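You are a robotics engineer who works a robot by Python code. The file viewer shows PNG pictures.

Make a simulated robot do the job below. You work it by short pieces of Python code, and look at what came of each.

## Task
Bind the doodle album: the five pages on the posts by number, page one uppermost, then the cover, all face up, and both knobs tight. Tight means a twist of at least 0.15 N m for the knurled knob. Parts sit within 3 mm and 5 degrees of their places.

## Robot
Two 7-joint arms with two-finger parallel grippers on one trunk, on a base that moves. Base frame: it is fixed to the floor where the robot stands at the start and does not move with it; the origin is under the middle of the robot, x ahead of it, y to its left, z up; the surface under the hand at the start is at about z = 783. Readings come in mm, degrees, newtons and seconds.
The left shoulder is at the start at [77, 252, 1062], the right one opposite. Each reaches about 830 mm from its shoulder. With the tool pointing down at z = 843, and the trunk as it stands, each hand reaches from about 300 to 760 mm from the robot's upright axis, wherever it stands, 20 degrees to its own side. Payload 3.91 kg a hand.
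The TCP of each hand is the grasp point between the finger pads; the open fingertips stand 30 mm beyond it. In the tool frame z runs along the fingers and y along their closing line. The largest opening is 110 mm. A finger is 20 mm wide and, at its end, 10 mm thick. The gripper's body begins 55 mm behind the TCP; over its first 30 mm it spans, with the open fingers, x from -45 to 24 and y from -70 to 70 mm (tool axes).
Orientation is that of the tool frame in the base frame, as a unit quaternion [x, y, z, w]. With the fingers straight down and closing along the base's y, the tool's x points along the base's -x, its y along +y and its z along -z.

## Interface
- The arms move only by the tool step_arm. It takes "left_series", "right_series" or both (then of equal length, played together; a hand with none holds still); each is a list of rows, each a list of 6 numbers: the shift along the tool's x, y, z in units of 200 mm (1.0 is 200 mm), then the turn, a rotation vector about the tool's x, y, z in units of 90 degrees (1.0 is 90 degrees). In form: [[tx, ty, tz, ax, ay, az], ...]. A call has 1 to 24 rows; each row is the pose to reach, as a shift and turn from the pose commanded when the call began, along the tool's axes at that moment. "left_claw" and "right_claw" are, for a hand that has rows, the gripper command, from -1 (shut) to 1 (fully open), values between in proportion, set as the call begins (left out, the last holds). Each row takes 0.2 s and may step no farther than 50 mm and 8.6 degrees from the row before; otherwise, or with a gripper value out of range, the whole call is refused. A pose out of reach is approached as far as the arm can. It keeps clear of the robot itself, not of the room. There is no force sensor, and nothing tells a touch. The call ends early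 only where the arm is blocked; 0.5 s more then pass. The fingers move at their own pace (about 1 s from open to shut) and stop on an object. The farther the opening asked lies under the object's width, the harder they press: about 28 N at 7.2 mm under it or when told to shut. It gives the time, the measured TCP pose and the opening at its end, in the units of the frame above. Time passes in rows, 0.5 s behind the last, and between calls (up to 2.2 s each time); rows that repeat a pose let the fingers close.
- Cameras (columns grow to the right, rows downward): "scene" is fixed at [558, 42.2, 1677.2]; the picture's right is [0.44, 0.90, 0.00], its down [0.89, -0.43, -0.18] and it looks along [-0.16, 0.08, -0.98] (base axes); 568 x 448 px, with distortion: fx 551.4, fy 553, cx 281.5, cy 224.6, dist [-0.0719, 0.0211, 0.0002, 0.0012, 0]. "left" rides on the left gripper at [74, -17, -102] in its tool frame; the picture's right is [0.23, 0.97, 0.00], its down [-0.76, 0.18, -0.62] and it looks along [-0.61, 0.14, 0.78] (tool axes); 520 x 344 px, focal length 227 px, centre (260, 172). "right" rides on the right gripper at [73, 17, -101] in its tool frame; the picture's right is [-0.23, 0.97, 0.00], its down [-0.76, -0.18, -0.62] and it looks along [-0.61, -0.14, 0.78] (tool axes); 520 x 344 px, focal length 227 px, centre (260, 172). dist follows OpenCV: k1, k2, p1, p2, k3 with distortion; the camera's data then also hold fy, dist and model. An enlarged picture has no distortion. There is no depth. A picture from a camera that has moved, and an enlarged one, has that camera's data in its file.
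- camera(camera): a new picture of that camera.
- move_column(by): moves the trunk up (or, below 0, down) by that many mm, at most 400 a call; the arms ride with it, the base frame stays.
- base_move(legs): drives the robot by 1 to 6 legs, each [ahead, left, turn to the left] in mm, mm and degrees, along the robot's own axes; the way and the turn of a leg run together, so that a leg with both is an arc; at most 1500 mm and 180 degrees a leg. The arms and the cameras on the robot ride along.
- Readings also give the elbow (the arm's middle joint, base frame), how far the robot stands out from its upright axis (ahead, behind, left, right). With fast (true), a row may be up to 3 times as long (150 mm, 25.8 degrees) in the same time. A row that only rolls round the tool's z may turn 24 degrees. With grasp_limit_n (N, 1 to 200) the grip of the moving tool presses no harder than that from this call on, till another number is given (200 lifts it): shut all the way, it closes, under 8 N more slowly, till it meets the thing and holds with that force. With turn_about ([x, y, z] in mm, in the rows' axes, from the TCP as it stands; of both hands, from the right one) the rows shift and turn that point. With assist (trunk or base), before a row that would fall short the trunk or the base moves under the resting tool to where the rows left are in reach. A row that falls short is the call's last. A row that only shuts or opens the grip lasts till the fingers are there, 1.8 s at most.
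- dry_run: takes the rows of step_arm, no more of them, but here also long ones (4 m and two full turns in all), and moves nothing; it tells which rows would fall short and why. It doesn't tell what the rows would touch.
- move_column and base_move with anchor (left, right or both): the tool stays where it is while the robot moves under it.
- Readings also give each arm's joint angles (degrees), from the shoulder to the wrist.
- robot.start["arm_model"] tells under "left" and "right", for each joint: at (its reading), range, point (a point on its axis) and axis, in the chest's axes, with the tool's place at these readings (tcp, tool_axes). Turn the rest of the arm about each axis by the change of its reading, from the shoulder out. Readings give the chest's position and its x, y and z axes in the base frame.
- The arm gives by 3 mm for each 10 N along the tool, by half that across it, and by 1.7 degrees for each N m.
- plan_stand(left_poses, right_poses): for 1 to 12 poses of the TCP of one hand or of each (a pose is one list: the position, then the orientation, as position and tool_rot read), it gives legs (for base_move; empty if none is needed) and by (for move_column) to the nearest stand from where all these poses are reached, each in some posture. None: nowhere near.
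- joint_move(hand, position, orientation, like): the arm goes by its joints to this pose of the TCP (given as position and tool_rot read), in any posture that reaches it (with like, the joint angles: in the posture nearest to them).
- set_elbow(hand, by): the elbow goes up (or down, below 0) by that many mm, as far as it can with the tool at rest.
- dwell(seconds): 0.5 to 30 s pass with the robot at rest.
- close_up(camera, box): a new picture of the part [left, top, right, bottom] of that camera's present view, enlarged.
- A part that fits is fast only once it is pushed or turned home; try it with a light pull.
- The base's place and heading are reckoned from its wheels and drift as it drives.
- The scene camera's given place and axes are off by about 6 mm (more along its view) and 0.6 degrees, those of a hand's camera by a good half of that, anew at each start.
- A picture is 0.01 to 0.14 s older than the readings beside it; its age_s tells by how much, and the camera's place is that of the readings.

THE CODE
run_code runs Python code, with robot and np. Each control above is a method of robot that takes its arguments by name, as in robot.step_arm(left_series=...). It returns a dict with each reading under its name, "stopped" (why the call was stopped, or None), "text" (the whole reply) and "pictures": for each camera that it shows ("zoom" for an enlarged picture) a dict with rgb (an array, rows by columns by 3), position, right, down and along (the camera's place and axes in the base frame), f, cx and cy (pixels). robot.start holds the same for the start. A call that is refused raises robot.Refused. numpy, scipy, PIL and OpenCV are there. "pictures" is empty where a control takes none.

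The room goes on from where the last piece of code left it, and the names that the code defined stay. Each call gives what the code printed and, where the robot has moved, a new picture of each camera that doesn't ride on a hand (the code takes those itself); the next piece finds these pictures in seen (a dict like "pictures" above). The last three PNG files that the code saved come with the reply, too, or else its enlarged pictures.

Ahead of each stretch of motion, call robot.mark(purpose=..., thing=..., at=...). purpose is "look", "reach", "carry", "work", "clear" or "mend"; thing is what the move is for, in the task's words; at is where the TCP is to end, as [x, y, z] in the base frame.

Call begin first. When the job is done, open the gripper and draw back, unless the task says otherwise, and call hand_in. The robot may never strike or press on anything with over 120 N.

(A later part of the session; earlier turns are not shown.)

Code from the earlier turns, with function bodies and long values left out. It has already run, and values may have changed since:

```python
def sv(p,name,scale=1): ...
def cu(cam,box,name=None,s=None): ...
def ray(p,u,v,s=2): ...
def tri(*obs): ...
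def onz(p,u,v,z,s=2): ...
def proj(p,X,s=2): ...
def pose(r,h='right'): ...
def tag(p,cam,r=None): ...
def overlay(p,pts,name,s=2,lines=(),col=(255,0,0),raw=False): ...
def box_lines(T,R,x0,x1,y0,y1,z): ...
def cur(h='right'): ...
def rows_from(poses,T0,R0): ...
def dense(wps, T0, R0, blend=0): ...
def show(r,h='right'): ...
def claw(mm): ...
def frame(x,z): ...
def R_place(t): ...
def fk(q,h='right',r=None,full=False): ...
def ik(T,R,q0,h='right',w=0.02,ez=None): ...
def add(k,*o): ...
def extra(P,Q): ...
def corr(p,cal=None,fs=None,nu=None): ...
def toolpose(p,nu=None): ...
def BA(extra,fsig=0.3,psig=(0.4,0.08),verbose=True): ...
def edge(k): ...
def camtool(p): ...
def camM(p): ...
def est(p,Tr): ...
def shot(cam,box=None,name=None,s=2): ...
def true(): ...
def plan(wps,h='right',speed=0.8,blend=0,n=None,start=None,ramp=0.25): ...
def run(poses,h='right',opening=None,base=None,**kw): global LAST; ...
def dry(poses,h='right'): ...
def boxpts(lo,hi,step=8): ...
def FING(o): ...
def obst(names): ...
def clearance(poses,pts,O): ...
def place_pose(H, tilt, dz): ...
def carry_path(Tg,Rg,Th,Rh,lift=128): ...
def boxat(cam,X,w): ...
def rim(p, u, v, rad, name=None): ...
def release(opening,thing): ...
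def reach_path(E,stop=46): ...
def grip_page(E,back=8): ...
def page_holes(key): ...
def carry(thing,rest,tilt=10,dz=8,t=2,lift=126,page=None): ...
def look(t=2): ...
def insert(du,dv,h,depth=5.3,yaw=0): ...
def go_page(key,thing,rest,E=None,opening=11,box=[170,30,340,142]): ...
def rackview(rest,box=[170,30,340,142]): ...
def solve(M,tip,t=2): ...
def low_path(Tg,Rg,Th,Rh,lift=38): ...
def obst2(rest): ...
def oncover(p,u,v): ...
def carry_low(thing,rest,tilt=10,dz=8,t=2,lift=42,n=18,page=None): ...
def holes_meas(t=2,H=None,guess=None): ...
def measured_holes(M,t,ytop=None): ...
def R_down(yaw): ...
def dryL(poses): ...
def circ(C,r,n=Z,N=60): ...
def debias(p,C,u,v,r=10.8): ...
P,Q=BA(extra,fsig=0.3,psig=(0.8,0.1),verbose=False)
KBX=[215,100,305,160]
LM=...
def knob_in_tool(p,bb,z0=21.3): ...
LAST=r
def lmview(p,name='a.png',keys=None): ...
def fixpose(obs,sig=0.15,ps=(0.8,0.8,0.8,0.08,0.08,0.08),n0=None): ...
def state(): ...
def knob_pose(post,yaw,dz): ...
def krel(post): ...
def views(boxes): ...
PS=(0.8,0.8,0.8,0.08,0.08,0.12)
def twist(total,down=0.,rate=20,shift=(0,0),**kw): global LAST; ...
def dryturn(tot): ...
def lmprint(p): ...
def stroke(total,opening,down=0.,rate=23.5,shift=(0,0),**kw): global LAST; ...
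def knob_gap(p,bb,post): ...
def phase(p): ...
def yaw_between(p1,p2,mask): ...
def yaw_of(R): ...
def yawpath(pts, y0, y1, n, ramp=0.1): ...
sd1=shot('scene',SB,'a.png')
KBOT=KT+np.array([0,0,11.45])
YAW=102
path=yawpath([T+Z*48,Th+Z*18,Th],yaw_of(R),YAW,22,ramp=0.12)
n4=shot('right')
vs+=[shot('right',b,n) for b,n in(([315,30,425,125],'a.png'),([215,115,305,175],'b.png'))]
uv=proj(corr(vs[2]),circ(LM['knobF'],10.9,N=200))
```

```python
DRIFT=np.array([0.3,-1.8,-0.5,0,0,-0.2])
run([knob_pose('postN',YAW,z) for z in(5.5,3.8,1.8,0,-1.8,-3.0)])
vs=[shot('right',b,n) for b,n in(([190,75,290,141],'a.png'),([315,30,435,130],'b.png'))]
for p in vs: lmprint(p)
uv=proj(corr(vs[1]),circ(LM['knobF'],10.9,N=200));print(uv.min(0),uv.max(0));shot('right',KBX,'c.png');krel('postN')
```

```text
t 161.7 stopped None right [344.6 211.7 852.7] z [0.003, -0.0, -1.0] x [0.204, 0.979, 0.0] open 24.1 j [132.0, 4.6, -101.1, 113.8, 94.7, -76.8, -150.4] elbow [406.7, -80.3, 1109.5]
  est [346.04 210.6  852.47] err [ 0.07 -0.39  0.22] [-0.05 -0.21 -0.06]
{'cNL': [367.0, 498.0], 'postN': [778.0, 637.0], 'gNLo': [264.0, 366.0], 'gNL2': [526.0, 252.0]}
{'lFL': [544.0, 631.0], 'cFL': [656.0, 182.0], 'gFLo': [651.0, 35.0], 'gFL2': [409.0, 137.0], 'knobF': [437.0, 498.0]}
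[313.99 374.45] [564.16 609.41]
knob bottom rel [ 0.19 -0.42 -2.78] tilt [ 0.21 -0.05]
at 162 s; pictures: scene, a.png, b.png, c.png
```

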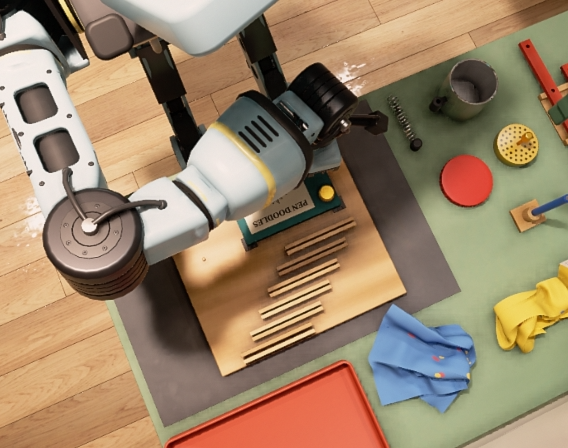

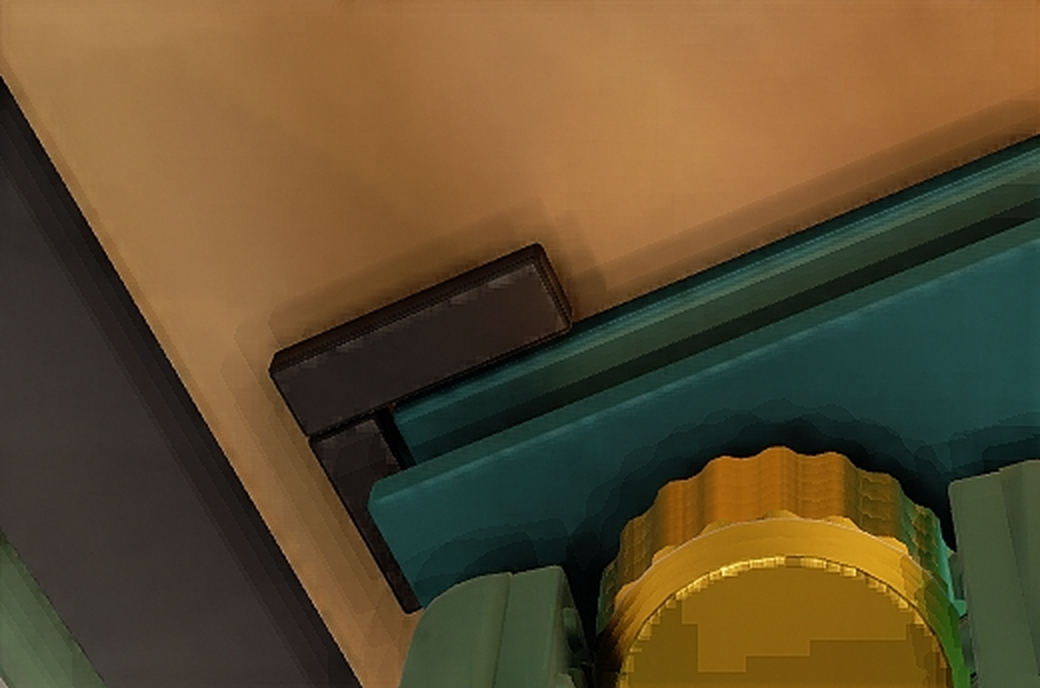

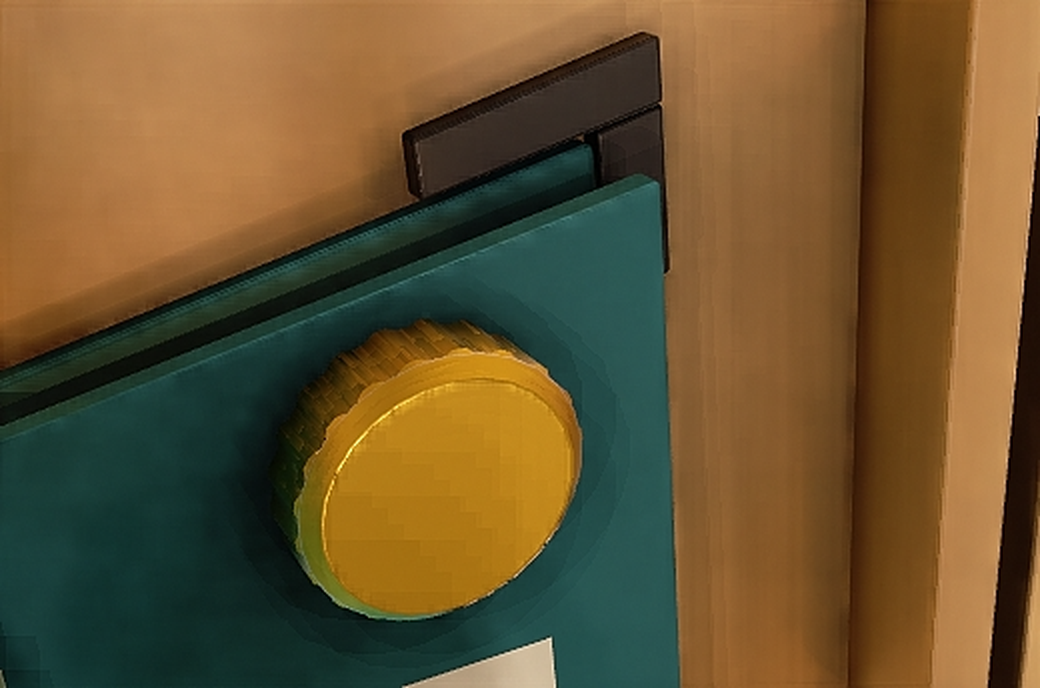

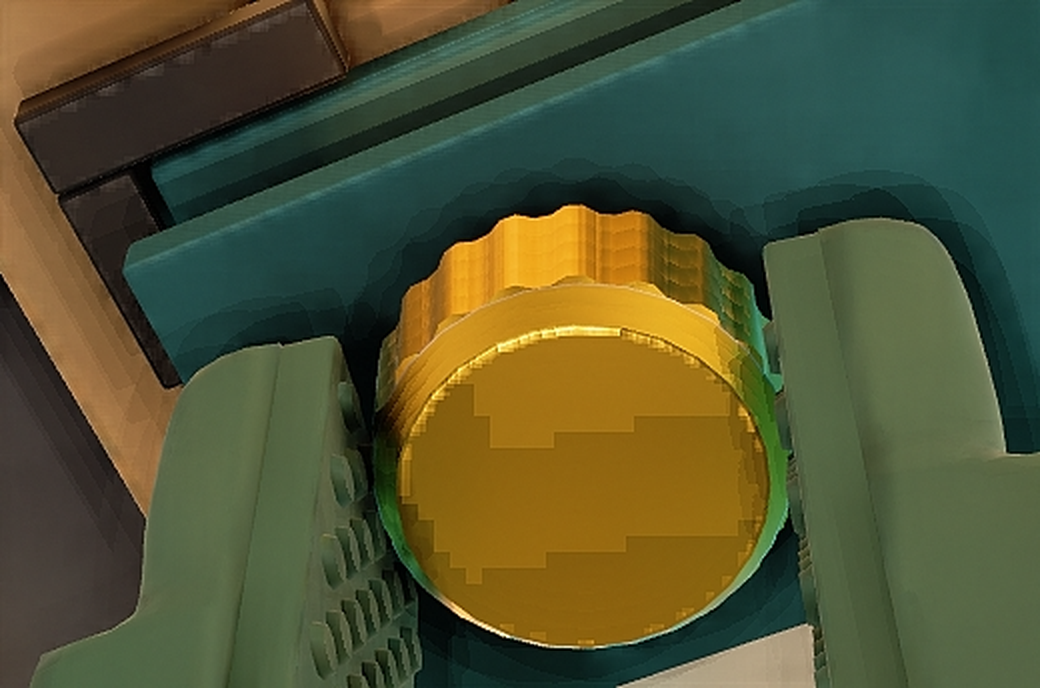

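```python
LM['knobF']=np.array([411.85,208.14,824.89])
fixpose([(vs[0],368,506,LM['cNL']),(vs[0],270,372,LM['gNLo']),(vs[1],551,637,LM['lFL']),(vs[1],658,183,LM['cFL']),(vs[1],659,38,LM['gFLo']),(vs[1],412,140,LM['gFL2']),(*debias(vs[1],LM['knobF'],(321+572)/2,(378+614)/2,10.9),LM['knobF'])],ps=PS)
d=krel('postN')
```

```text
size [250.56 235.27] bias [ 1.63 -5.63]
fix [ 0.15 -1.57 -1.22  0.03  0.02 -0.24] res [ 0.15 -0.06 -0.28  0.06 -0.16 -0.22  0.4   0.18 -0.24 -0.04  0.19 -0.   -0.01  0.03] true [345.89 210.83 851.75]
knob bottom rel [ 0.02 -0.17 -3.5 ] tilt [ 0.18 -0.02]
at 162 s; pictures: none, as the robot has not moved
```

```python
robot.mark(purpose='work',thing='second knob',at=[float(P['postN'][0]),float(P['postN'][1]),846.])
T,R=true();n=16;w=np.ones(n);w[0]=w[-1]=0.5;a=np.cumsum(w)/w.sum()*322
dxy=R.inv().apply([0,0.15,0])/200
rows=[[float(dxy[0]),float(dxy[1]),z/200,0,0,0] for z in(1.8,3.2,3.9)]+[[float(dxy[0]),float(dxy[1]),3.9/200,0,0,float(x/90)] for x in a]
r=robot.step_arm(right_series=rows);LAST=r;show(r)
ka=shot('right',KBX,'a.png');phase(ka);krel('postN')
vs=[shot('right',b,n) for b,n in(([190,60,310,140],'b.png'),([300,80,480,199],'c.png'))]
for p in vs: lmprint(p)
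uv=proj(corr(vs[1]),circ(LM['knobF'],10.9,N=200));print(uv.min(0),uv.max(0))
```

```text
t 165.9 stopped None right [346.  213.3 849.8] z [0.001, 0.002, -1.0] x [-0.438, 0.899, 0.001] open 24.1 j [149.3, -1.3, -115.7, 113.8, 107.6, -56.9, 167.6] elbow [379.6, -49.4, 1201.3]
knurl phase -7.5 amp 0.28 r 12.92 res 0.06
knob bottom rel [ 0.37  0.59 -6.49] tilt [0.13 0.17]
{'cNL': [400.0, 378.0], 'postN': [646.0, 686.0], 'gNLo': [345.0, 210.0], 'gNL2': [599.0, 274.0]}
{'lFL': [257.0, 581.0], 'cFL': [498.0, 368.0], 'gFLo': [525.0, 278.0], 'gFL2': [384.0, 240.0], 'knobF': [299.0, 476.0]}
[210.7  403.35] [389.15 543.89]
at 166 s; pictures: scene, a.png, b.png, c.png
```

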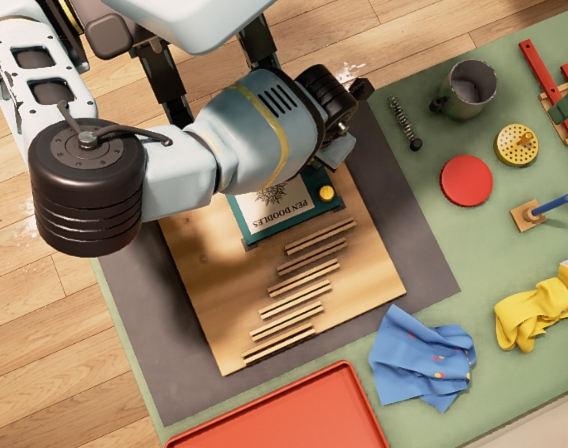

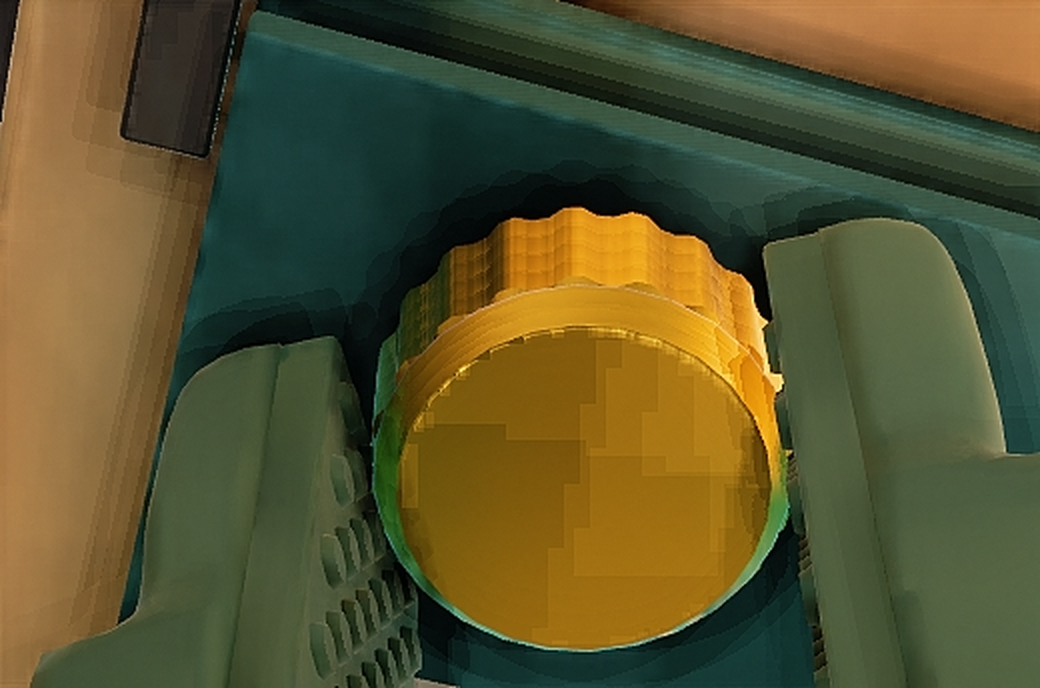

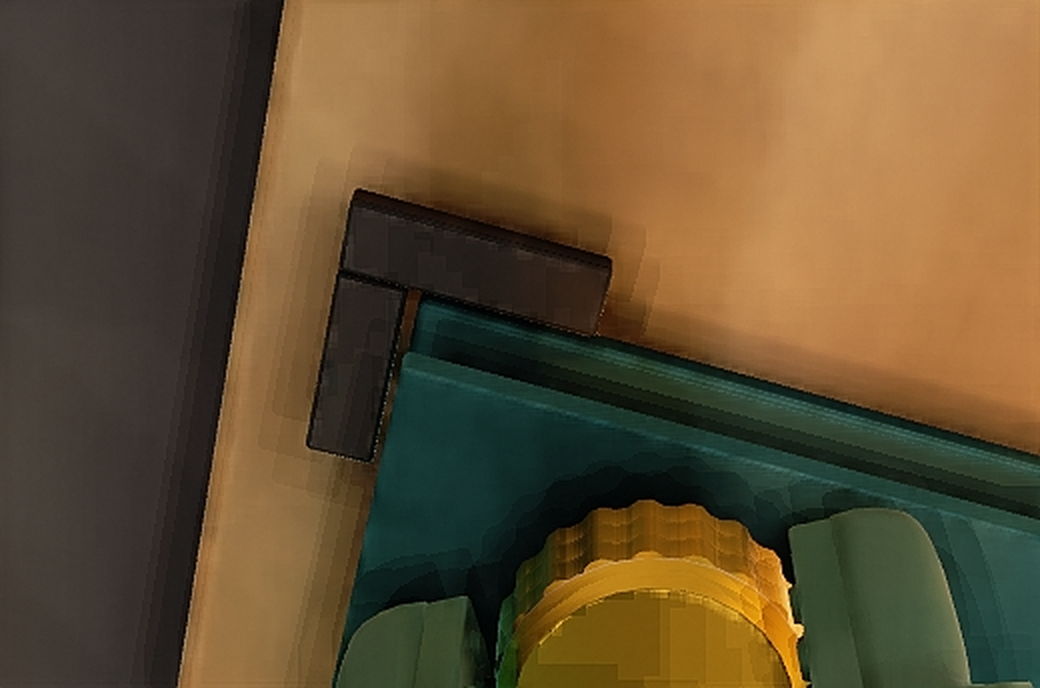

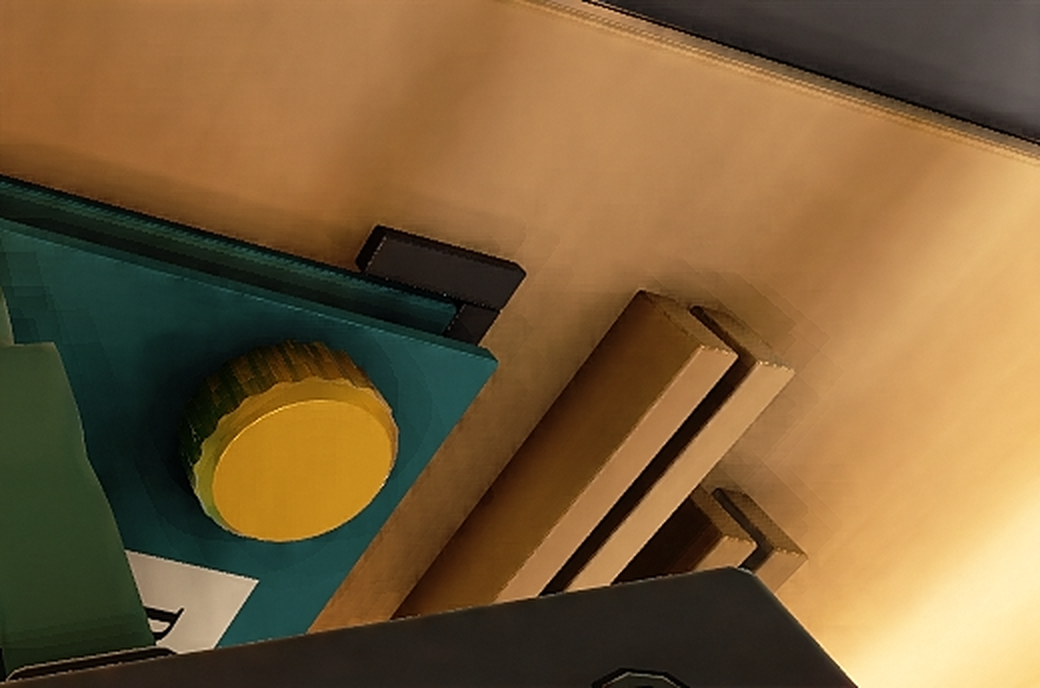

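```python
stroke(-318,34,down=-1.5)
kb=shot('right',KBX,'a.png');phase(kb)
vs=[shot('right',b,n) for b,n in(([190,75,290,141],'b.png'),([315,30,435,130],'c.png'))]
for p in vs: lmprint(p)
uv=proj(corr(vs[1]),circ(LM['knobF'],10.9,N=200));print(uv.min(0),uv.max(0));krel('postN')
```

```text
t 170.1 stopped None right [345.1 213.2 851.6] z [0.001, -0.002, -1.0] x [0.269, 0.963, -0.001] open 34.0 j [131.7, 4.5, -101.2, 113.6, 94.5, -76.9, -146.8] elbow [405.8, -81.2, 1108.9]
turned 41.44 of 42 dz 2.2  [330.0, -20.0]
tr
knurl phase 6.9 amp 0.26 r 12.87 res 0.04
{'cNL': [366.0, 543.0], 'postN': [780.0, 659.0], 'gNLo': [260.0, 416.0], 'gNL2': [513.0, 286.0]}
{'lFL': [560.0, 598.0], 'cFL': [644.0, 133.0], 'gFL2': [389.0, 104.0], 'knobF': [437.0, 471.0]}
[310.62 343.53] [566.51 586.42]
knob bottom rel [ 0.46  0.34 -4.29] tilt [ 0.23 -0.19]
at 170 s; pictures: scene, a.png, b.png, c.png
```

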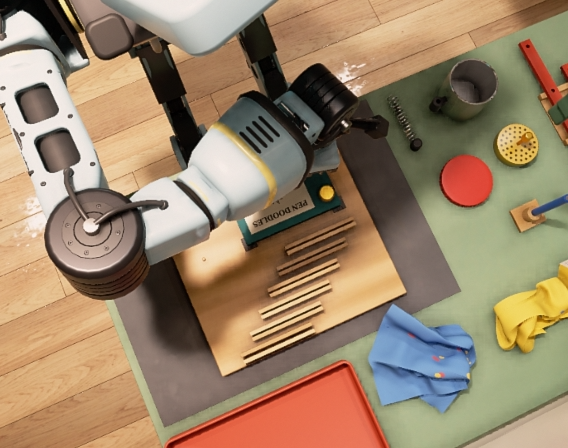

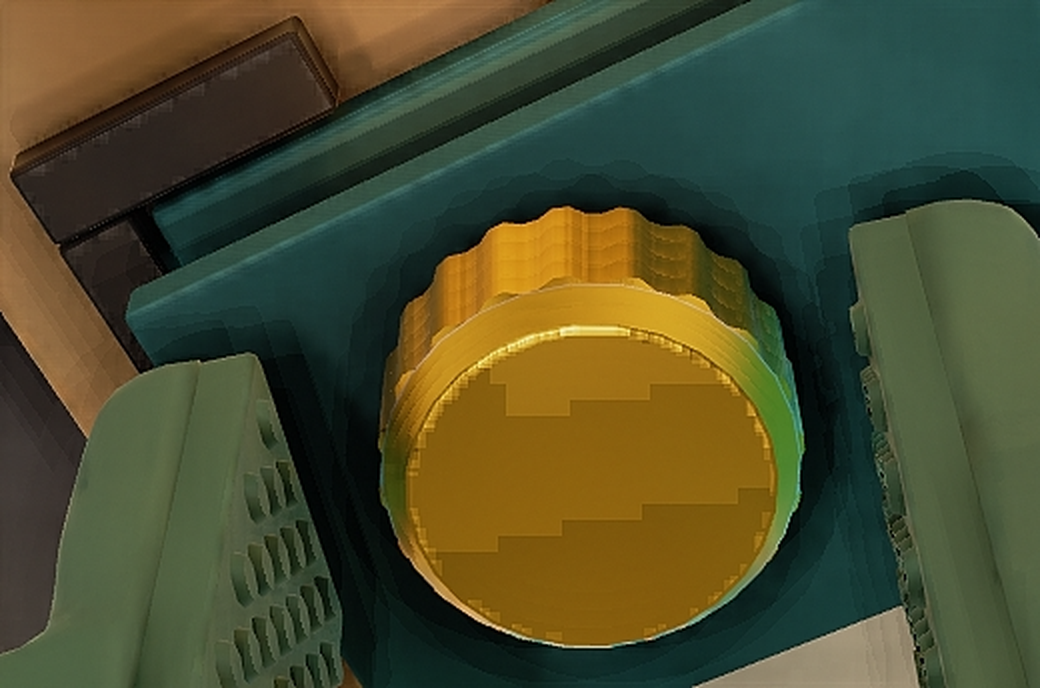

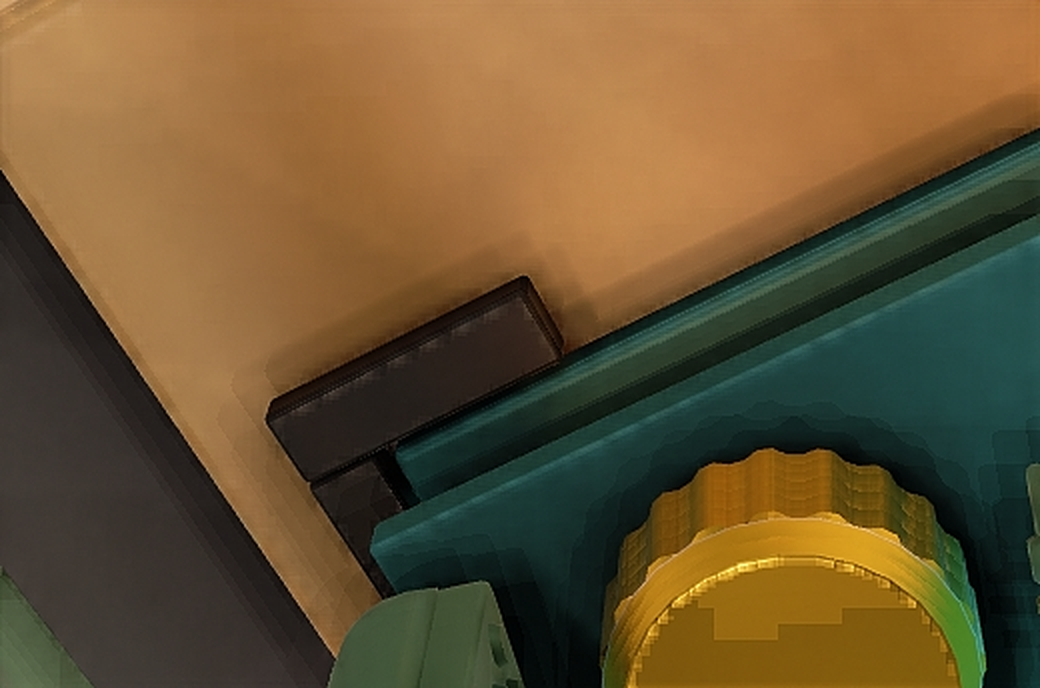

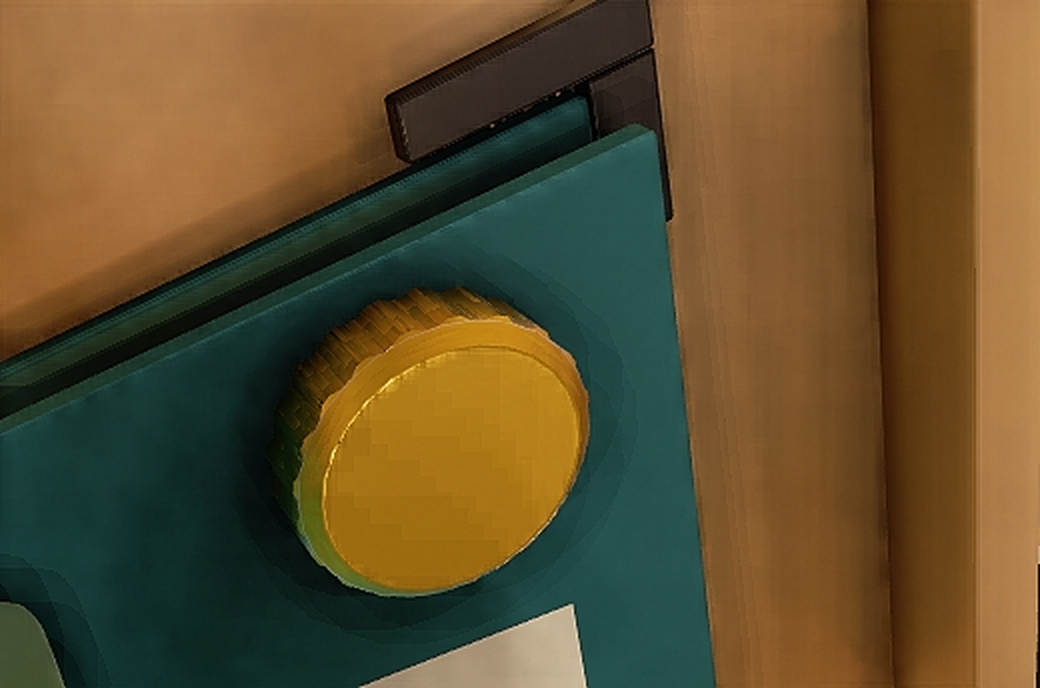

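```python
fixpose([(vs[0],370,551,LM['cNL']),(vs[1],573,604,LM['lFL']),(vs[1],656,132,LM['cFL']),(*debias(vs[1],LM['knobF'],(323+580)/2,(346+591)/2,10.9),LM['knobF'])],ps=PS)
d=krel('postN');knob_gap(kb,[405,324,778,645],'postN')
T,R=true();off=(T+R.apply([0,0,30])-P['postN'])[:2];print('axis offset',off)
stroke(318,0,down=0.9,shift=tuple(-off*0.7));ka=shot('right',KBX,'a.png');phase(ka)
stroke(-318,34);phase(shot('right',KBX))
stroke(318,0,down=0.9);ka=shot('right',KBX,'b.png');phase(ka)
stroke(-318,34);kb=shot('right',KBX,'c.png');phase(kb);krel('postN')
```

```text
size [255.89 242.89] bias [ 1.7  -5.95]
fix [-0.22 -1.76 -2.06  0.02  0.   -0.26] res [-0.01  0.01 -0.15 -0.26  0.31  0.13 -0.05  0.  ] true [345.76 211.47 849.4 ]
knob bottom rel [-0.06  0.4  -5.85] tilt [ 0.22 -0.17]
knob top [  0.12  -0.05 827.58] gap to cover 3.57 [-0.33  0.11 -1.18  0.05  1.21 -0.47]
axis offset [-0.05  0.14]
t 174.3 stopped None right [345.5 212.8 850.2] z [0.001, -0.003, -1.0] x [-0.438, 0.899, -0.003] open 24.0 j [148.8, -1.1, -115.0, 113.6, 107.3, -57.9, 167.7] elbow [381.7, -52.2, 1196.3]
turned 318.34 of 318 dz 0.23  [10.0, -340.0]
tr
knurl phase 6.1 amp 0.27 r 12.9 res 0.06
t 178.2 stopped None right [345.5 212.3 850. ] z [0.001, -0.004, -1.0] x [0.273, 0.962, -0.004] open 34.0 j [131.4, 4.6, -100.8, 113.7, 94.2, -77.5, -146.5] elbow [409.0, -80.1, 1103.9]
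turned 41.86 of 42 dz -0.5  [330.0, -20.0]
tr
knurl phase -0.3 amp 0.24 r 13.44 res 0.09
t 182.5 stopped None right [346.1 213.3 848.4] z [-0.006, 0.001, -1.0] x [-0.44, 0.898, 0.004] open 23.7 j [146.8, -0.3, -114.1, 113.5, 105.8, -59.3, 167.9] elbow [383.5, -53.9, 1188.1]
turned 318.03 of 318 dz -1.16  [10.0, -340.0]
tr
knurl phase 0.7 amp 0.27 r 13.16 res 0.08
t 187.0 stopped None right [345.5 212.5 848.4] z [-0.004, -0.001, -1.0] x [0.273, 0.962, -0.002] open 33.6 j [130.3, 4.8, -101.2, 113.5, 93.6, -77.1, -146.6] elbow [407.7, -83.2, 1104.0]
turned 42.15 of 42 dz -0.87  [330.0, -20.0]
tr
knurl phase -7.1 amp 0.26 r 12.86 res 0.04
knob bottom rel [ 0.64 -0.45 -8.14] tilt [-0.23 -0.05]
at 187 s; pictures: scene, a.png, b.png, c.png
```

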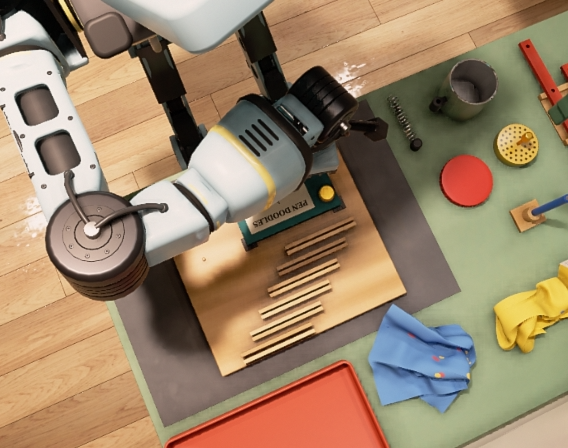

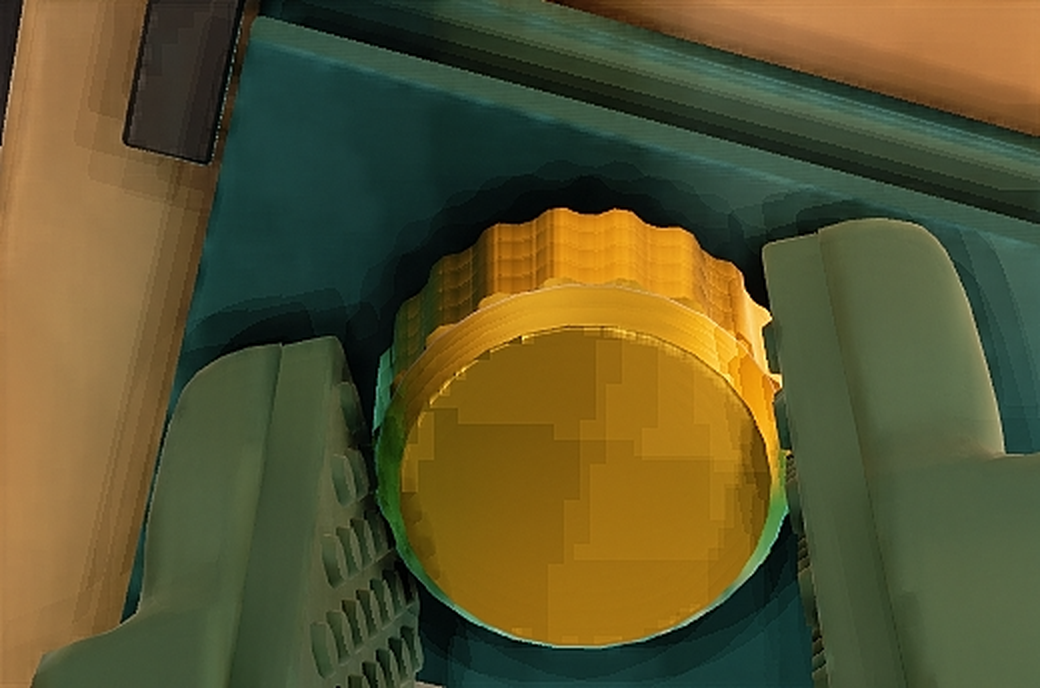

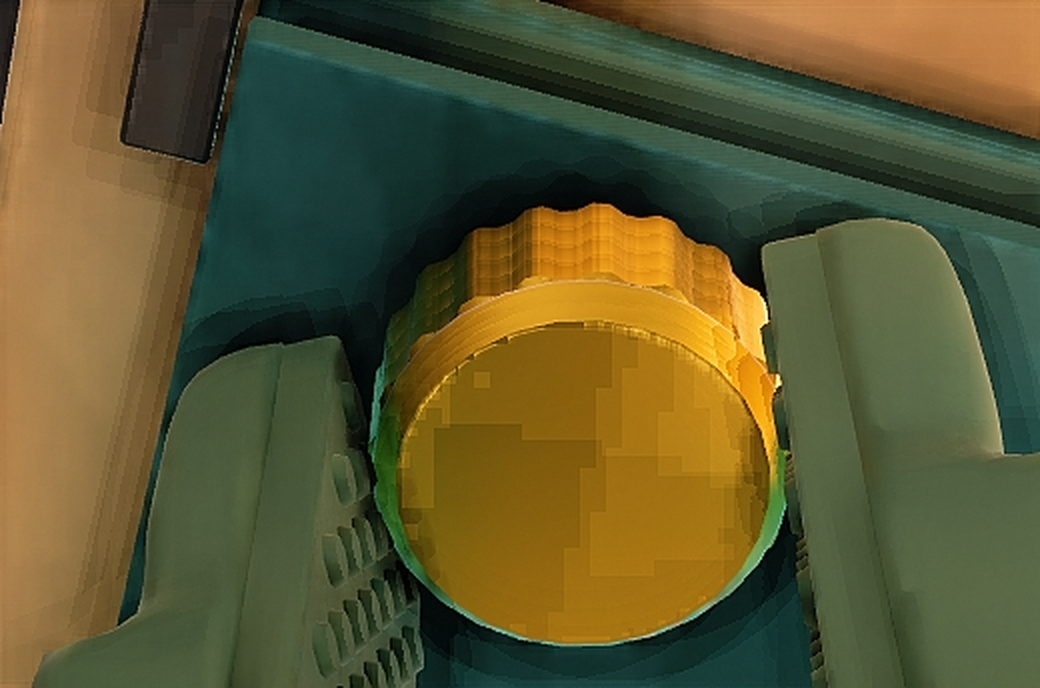

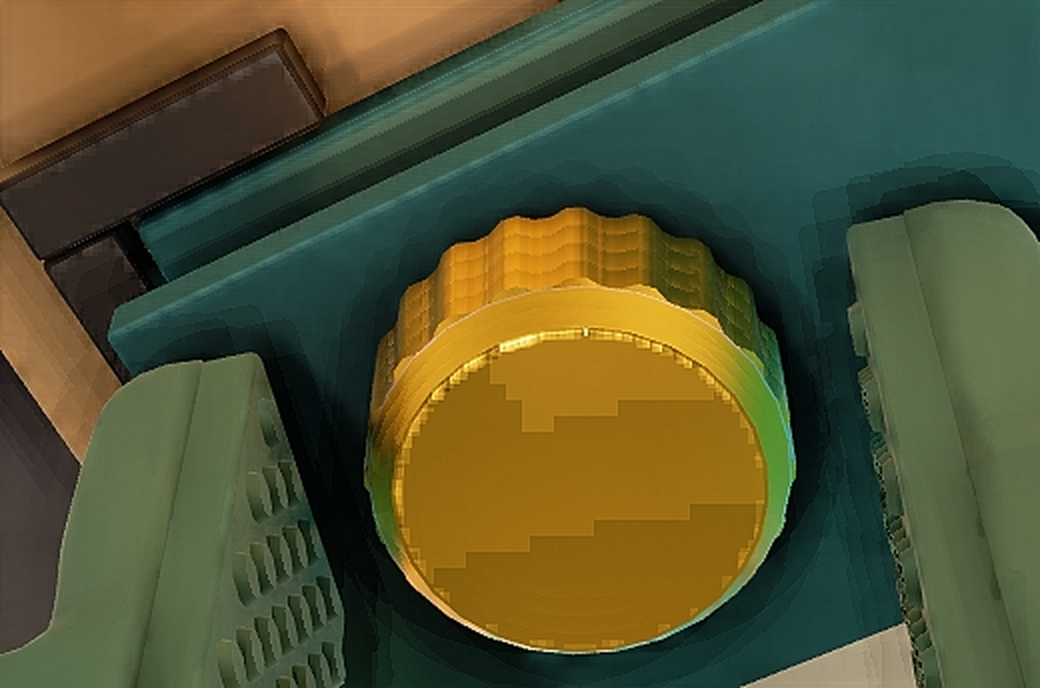

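```python
print(LAST.keys())
print(true())
```

```text
dict_keys(['stopped', 'text', 'time', 'left_position', 'left_tool_rot', 'left_opening', 'left_joint angles', 'left_elbow', 'right_position', 'right_tool_rot', 'right_opening', 'right_joint angles', 'right_elbow', "right joints allow a turn about the tool's z of", 'trunk travel left (down, up)', 'robot x, y, heading', 'stands out', 'chest position', 'chest axes', 'pictures'])
(array([346.72, 210.57, 847.11]), Rotation.from_matrix(array([[ 0.28,  0.96, -0.  ],
                            [ 0.96, -0.28, -0.  ],
                            [-0.  , -0.  , -1.  ]])))
at 187 s; pictures: none, as the robot has not moved
```

```python
krel('postN')
robot.mark(purpose='work',thing='second knob',at=[346,211,846.5])
stroke(318,0,down=0.6)
krel('postN')
p=shot('right',KBX,'a.png');phase(p)
print(LAST['right_opening'],LAST['right_joint angles'])
```

```text
knob bottom rel [ 0.64 -0.45 -8.14] tilt [-0.23 -0.05]
t 191.3 stopped None right [345.5 213.3 846. ] z [-0.004, -0.002, -1.0] x [-0.446, 0.895, -0.0] open 23.5 j [146.1, -0.1, -113.6, 113.6, 105.0, -60.1, 168.3] elbow [387.7, -53.8, 1184.0]
turned 317.64 of 318 dz -1.07  [10.0, -340.0]
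tr
knob bottom rel [ 0.56  0.16 -9.21] tilt [-0.08 -0.01]
knurl phase -5.9 amp 0.3 r 12.71 res 0.05
23.5 [146.1, -0.1, -113.6, 113.6, 105.0, -60.1, 168.3]
at 191 s; pictures: scene, a.png
```

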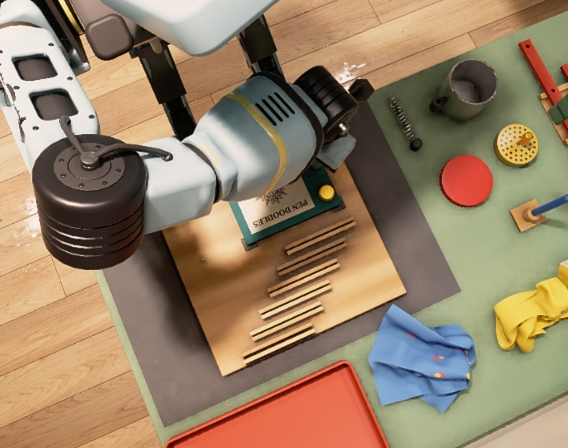

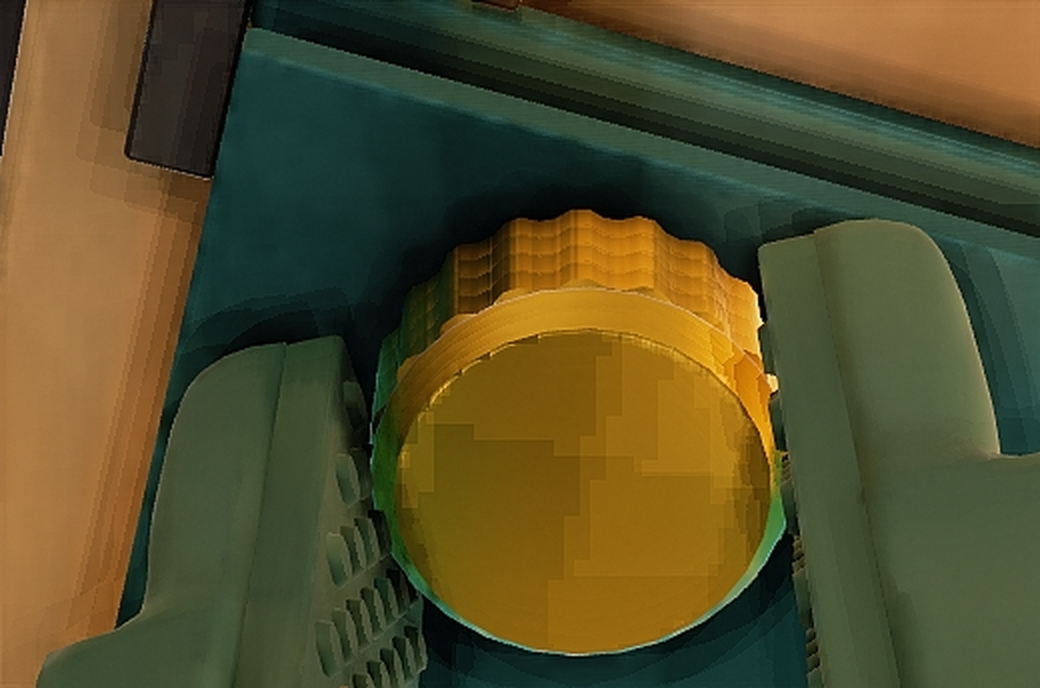

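```python
knob_gap(p,np.array([397,330,775,655])/2,'postN')
print(p['rgb'].shape)
```

```text
knob top [ -9.39  -2.54 792.53] gap to cover -31.49 [ 33.87 -33.27  98.92  32.57 -93.9  -25.45]
(344, 520, 3)
at 191 s; pictures: none, as the robot has not moved
```

```python
knob_gap(p,np.array([397,330,775,655]),'postN')
```

```text
knob top [  0.43   0.15 825.7 ] gap to cover 1.68 [-1.8   0.63 -3.47 -0.28  4.31  1.47]
at 191 s; pictures: none, as the robot has not moved
```

```python
stroke(-318,34,down=-0.2)
krel('postN')
p=shot('right',KBX,'a.png');phase(p)
```

```text
t 195.4 stopped None right [345.7 213.6 846.4] z [0.001, -0.002, -1.0] x [0.265, 0.964, -0.001] open 34.7 j [130.6, 4.5, -101.3, 113.5, 93.5, -77.1, -146.8] elbow [407.5, -82.2, 1107.3]
turned 41.82 of 42 dz 0.17  [330.0, -20.0]
tr
knob bottom rel [ 1.32 -0.03 -9.04] tilt [ 0.23 -0.25]
knurl phase 4.0 amp 0.28 r 12.37 res 0.02
at 195 s; pictures: scene, a.png
```

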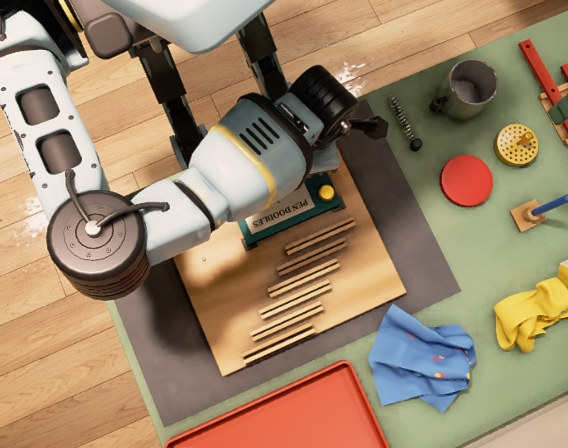

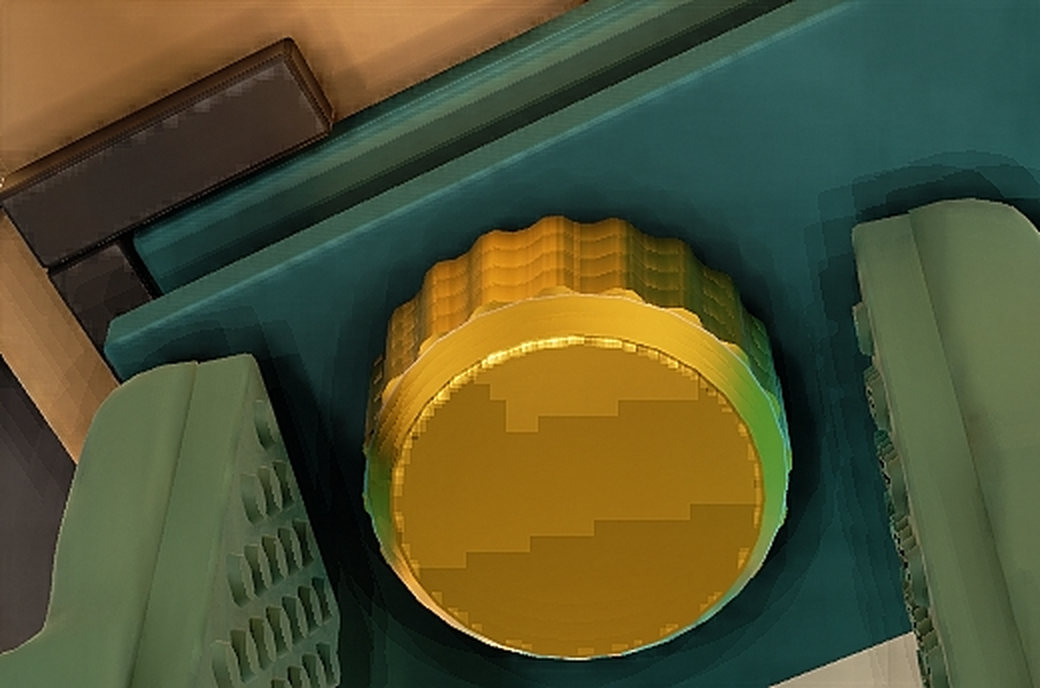

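```python
knob_gap(p,np.array([392,336,765,660]),'postN')
T,R=true();print(T,P['postN'],R.apply(KBOT))
```

```text
knob top [  0.46  -0.21 825.45] gap to cover 1.44 [-2.94  0.93 -2.99 -0.66  4.63 -2.11]
[347.14 211.09 846.21] [345.93 211.24 822.6 ] [  0.11   0.12 -32.65]
at 195 s; pictures: none, as the robot has not moved
```

```python
stroke(261,0,down=0.15,shift=(-0.6,0),grasp_limit_n=200)
krel('postN')
p=shot('right',KBX,'a.png');phase(p)
print(LAST['right_opening'],LAST['right_joint angles'])
```

```text
t 199.0 stopped None right [343.4 213.7 847.1] z [-0.002, -0.002, -1.0] x [-0.993, 0.116, 0.002] open 23.9 j [140.9, 1.8, -109.3, 113.7, 100.8, -66.2, 113.1] elbow [396.9, -66.5, 1157.7]
turned 261.4 of 261 dz 0.61  [60.0, -280.0]
tr
knob bottom rel [-2.09  0.67 -8.42] tilt [-0.04  0.04]
knurl phase 8.0 amp 0.21 r 11.26 res 0.11
23.9 [140.9, 1.8, -109.3, 113.7, 100.8, -66.2, 113.1]
at 199 s; pictures: scene, a.png
```

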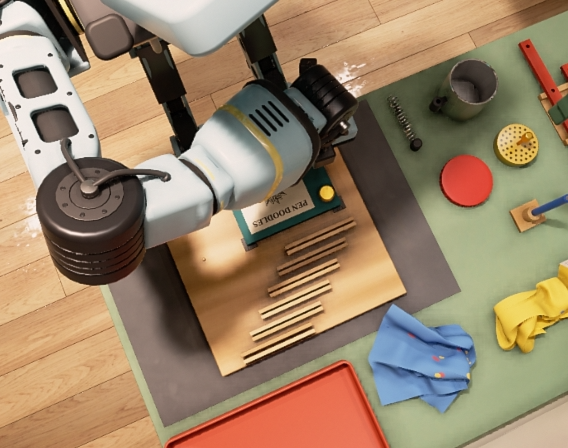

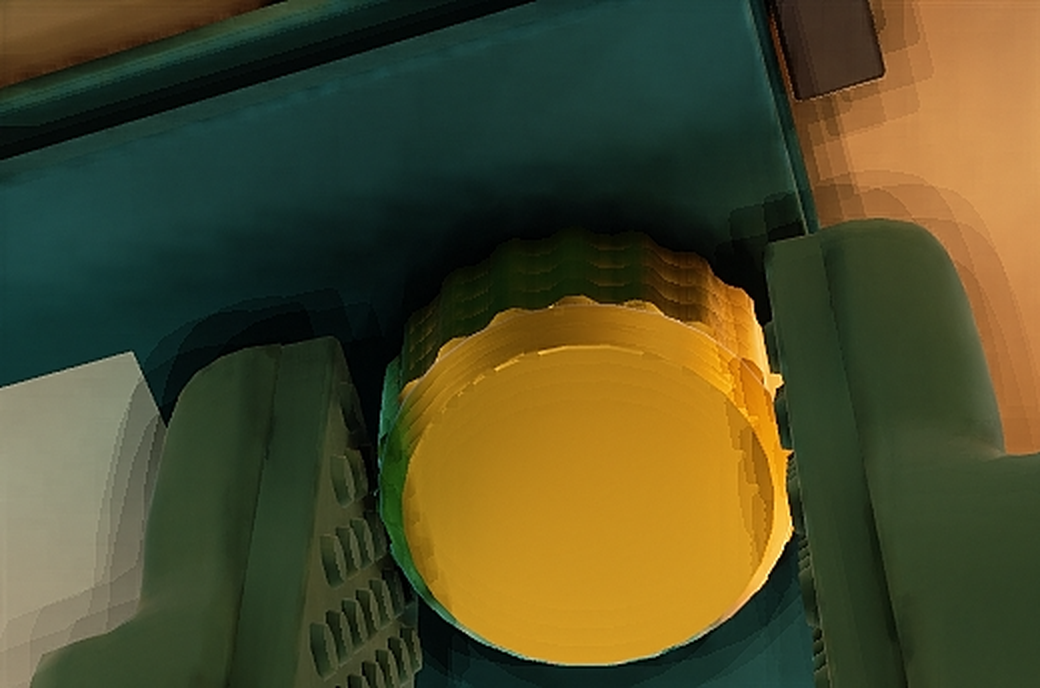

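```python
pA=p
twist(27,rate=10,grasp_limit_n=200)
krel('postN')
p=shot('right',KBX,'b.png');phase(p)
print(LAST['right_opening'],LAST['right_joint angles'])
from PIL import Image
A=np.asarray(pA['rgb']);B=np.asarray(p['rgb'])
im=np.concatenate([A[90:260,170:420],B[90:260,170:420]],0).astype(np.float32)
im=(255*(im/255)**0.55).astype(np.uint8)
Image.fromarray(im).resize((750,1020),Image.LANCZOS).save('c.png')
```

```text
t 200.1 stopped None right [343.8 214.  847. ] z [-0.001, 0.002, -1.0] x [-0.836, 0.548, 0.002] open 23.7 j [141.9, 1.2, -110.9, 113.5, 101.6, -64.0, 139.3] elbow [393.3, -65.4, 1166.2]
turned 26.577281405955063 of 27 dz -0.3807386205962757
knob bottom rel [-1.19  1.26 -8.8 ] tilt [-0.09  0.27]
knurl phase -0.5 amp 0.25 r 11.61 res 0.09
23.7 [141.9, 1.2, -110.9, 113.5, 101.6, -64.0, 139.3]
at 200 s; pictures: scene, b.png, c.png
```

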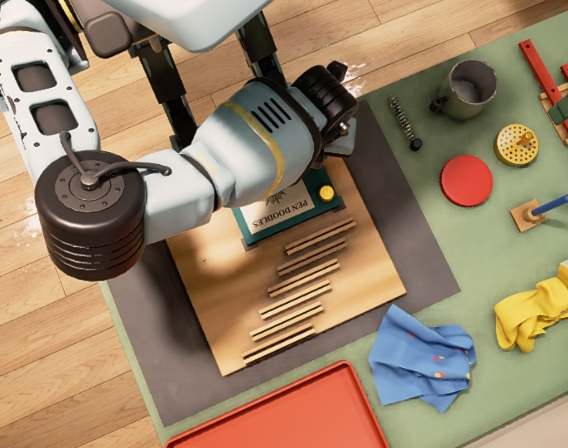

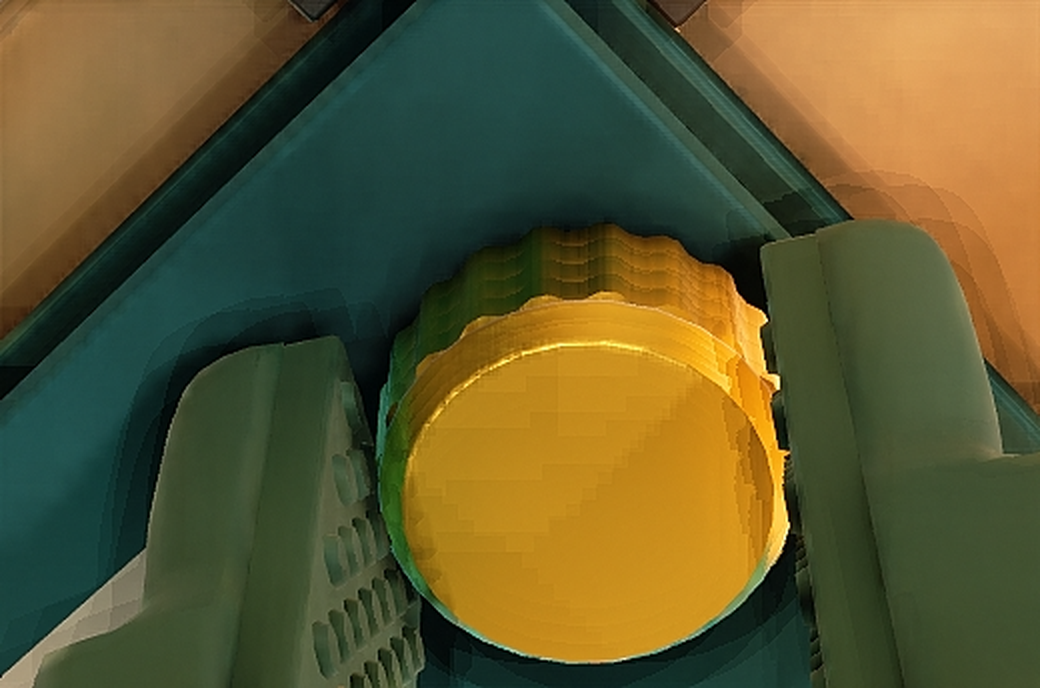

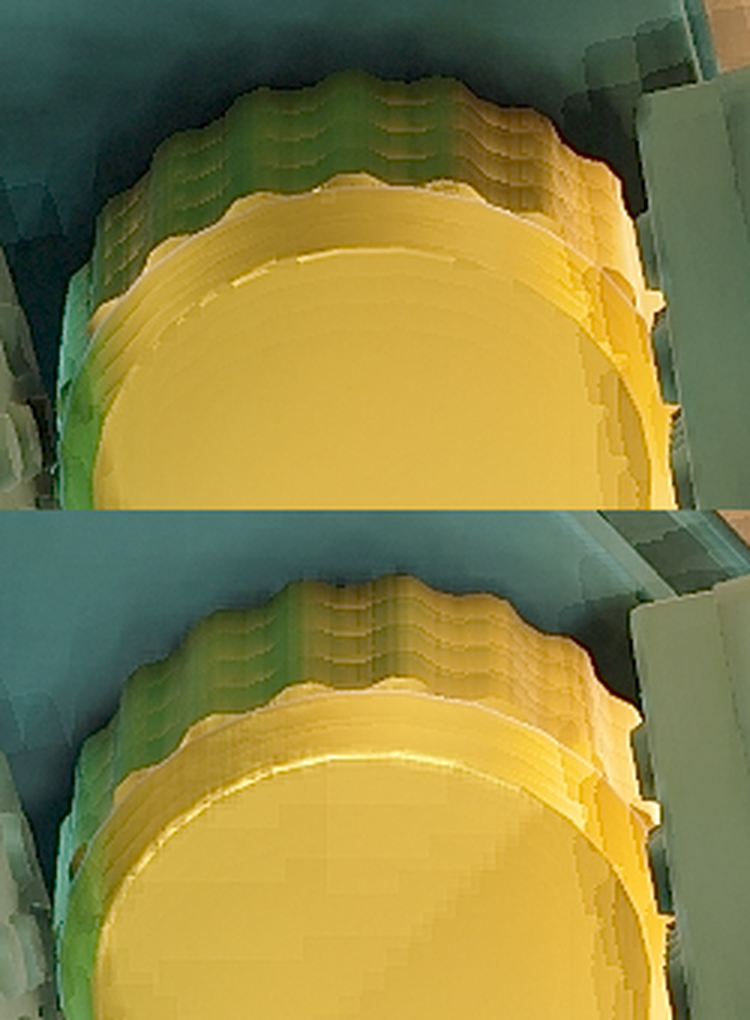

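```python
robot.mark(purpose='clear',thing='second knob',at=[400,-50,1000])
st1=state();j1=LAST['right_joint angles']
T,R=true();run([(T,R)],opening=37)
st2=state()
sb=(st1[1].inv()*st2[1]).as_rotvec(degrees=True);print('spring-back',sb,'-> N m',sb[2]/1.7, j1,LAST['right_joint angles'])
p=shot('right',KBX,'a.png');phase(p)
```

```text
t 200.6 stopped None right [343.8 213.9 847. ] z [-0.004, 0.001, -1.0] x [-0.831, 0.557, 0.004] open 36.8 j [142.0, 1.2, -110.9, 113.5, 101.6, -64.0, 139.8] elbow [393.3, -65.4, 1166.2]
  est [344.5  211.86 846.66] err [-0.54 -0.43  0.22] [-0.09  0.07 -0.49]
spring-back [0.11 0.01 0.49] -> N m 0.28633817357610153 [141.9, 1.2, -110.9, 113.5, 101.6, -64.0, 139.3] [142.0, 1.2, -110.9, 113.5, 101.6, -64.0, 139.8]
knurl phase -0.9 amp 0.24 r 11.62 res 0.09
at 201 s; pictures: scene, a.png
```

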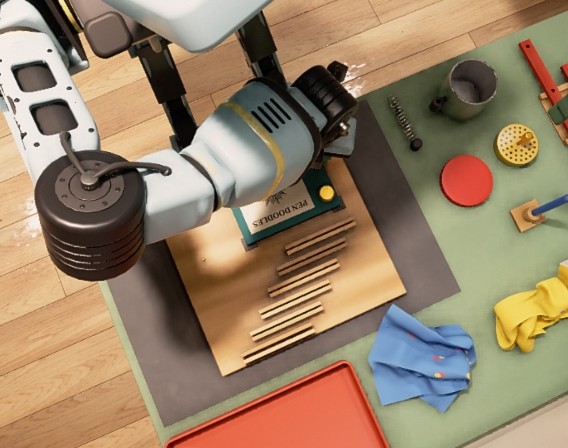

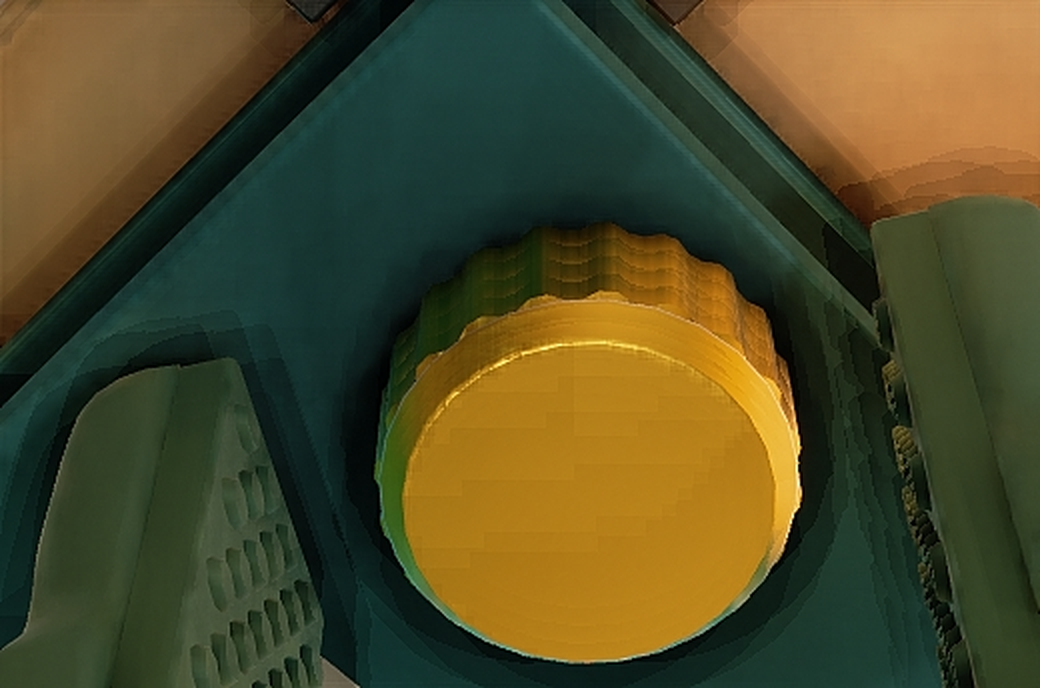

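```python
knob_gap(p,np.array([403,343,776,663]),'postN')
T,R=true();print(yaw_of(R))
```

```text
knob top [ -0.17  -0.12 824.6 ] gap to cover 0.59 [ 2.26  0.6   0.16 -0.4  -1.67 -1.21]
34.06656905107195
at 201 s; pictures: none, as the robot has not moved
```

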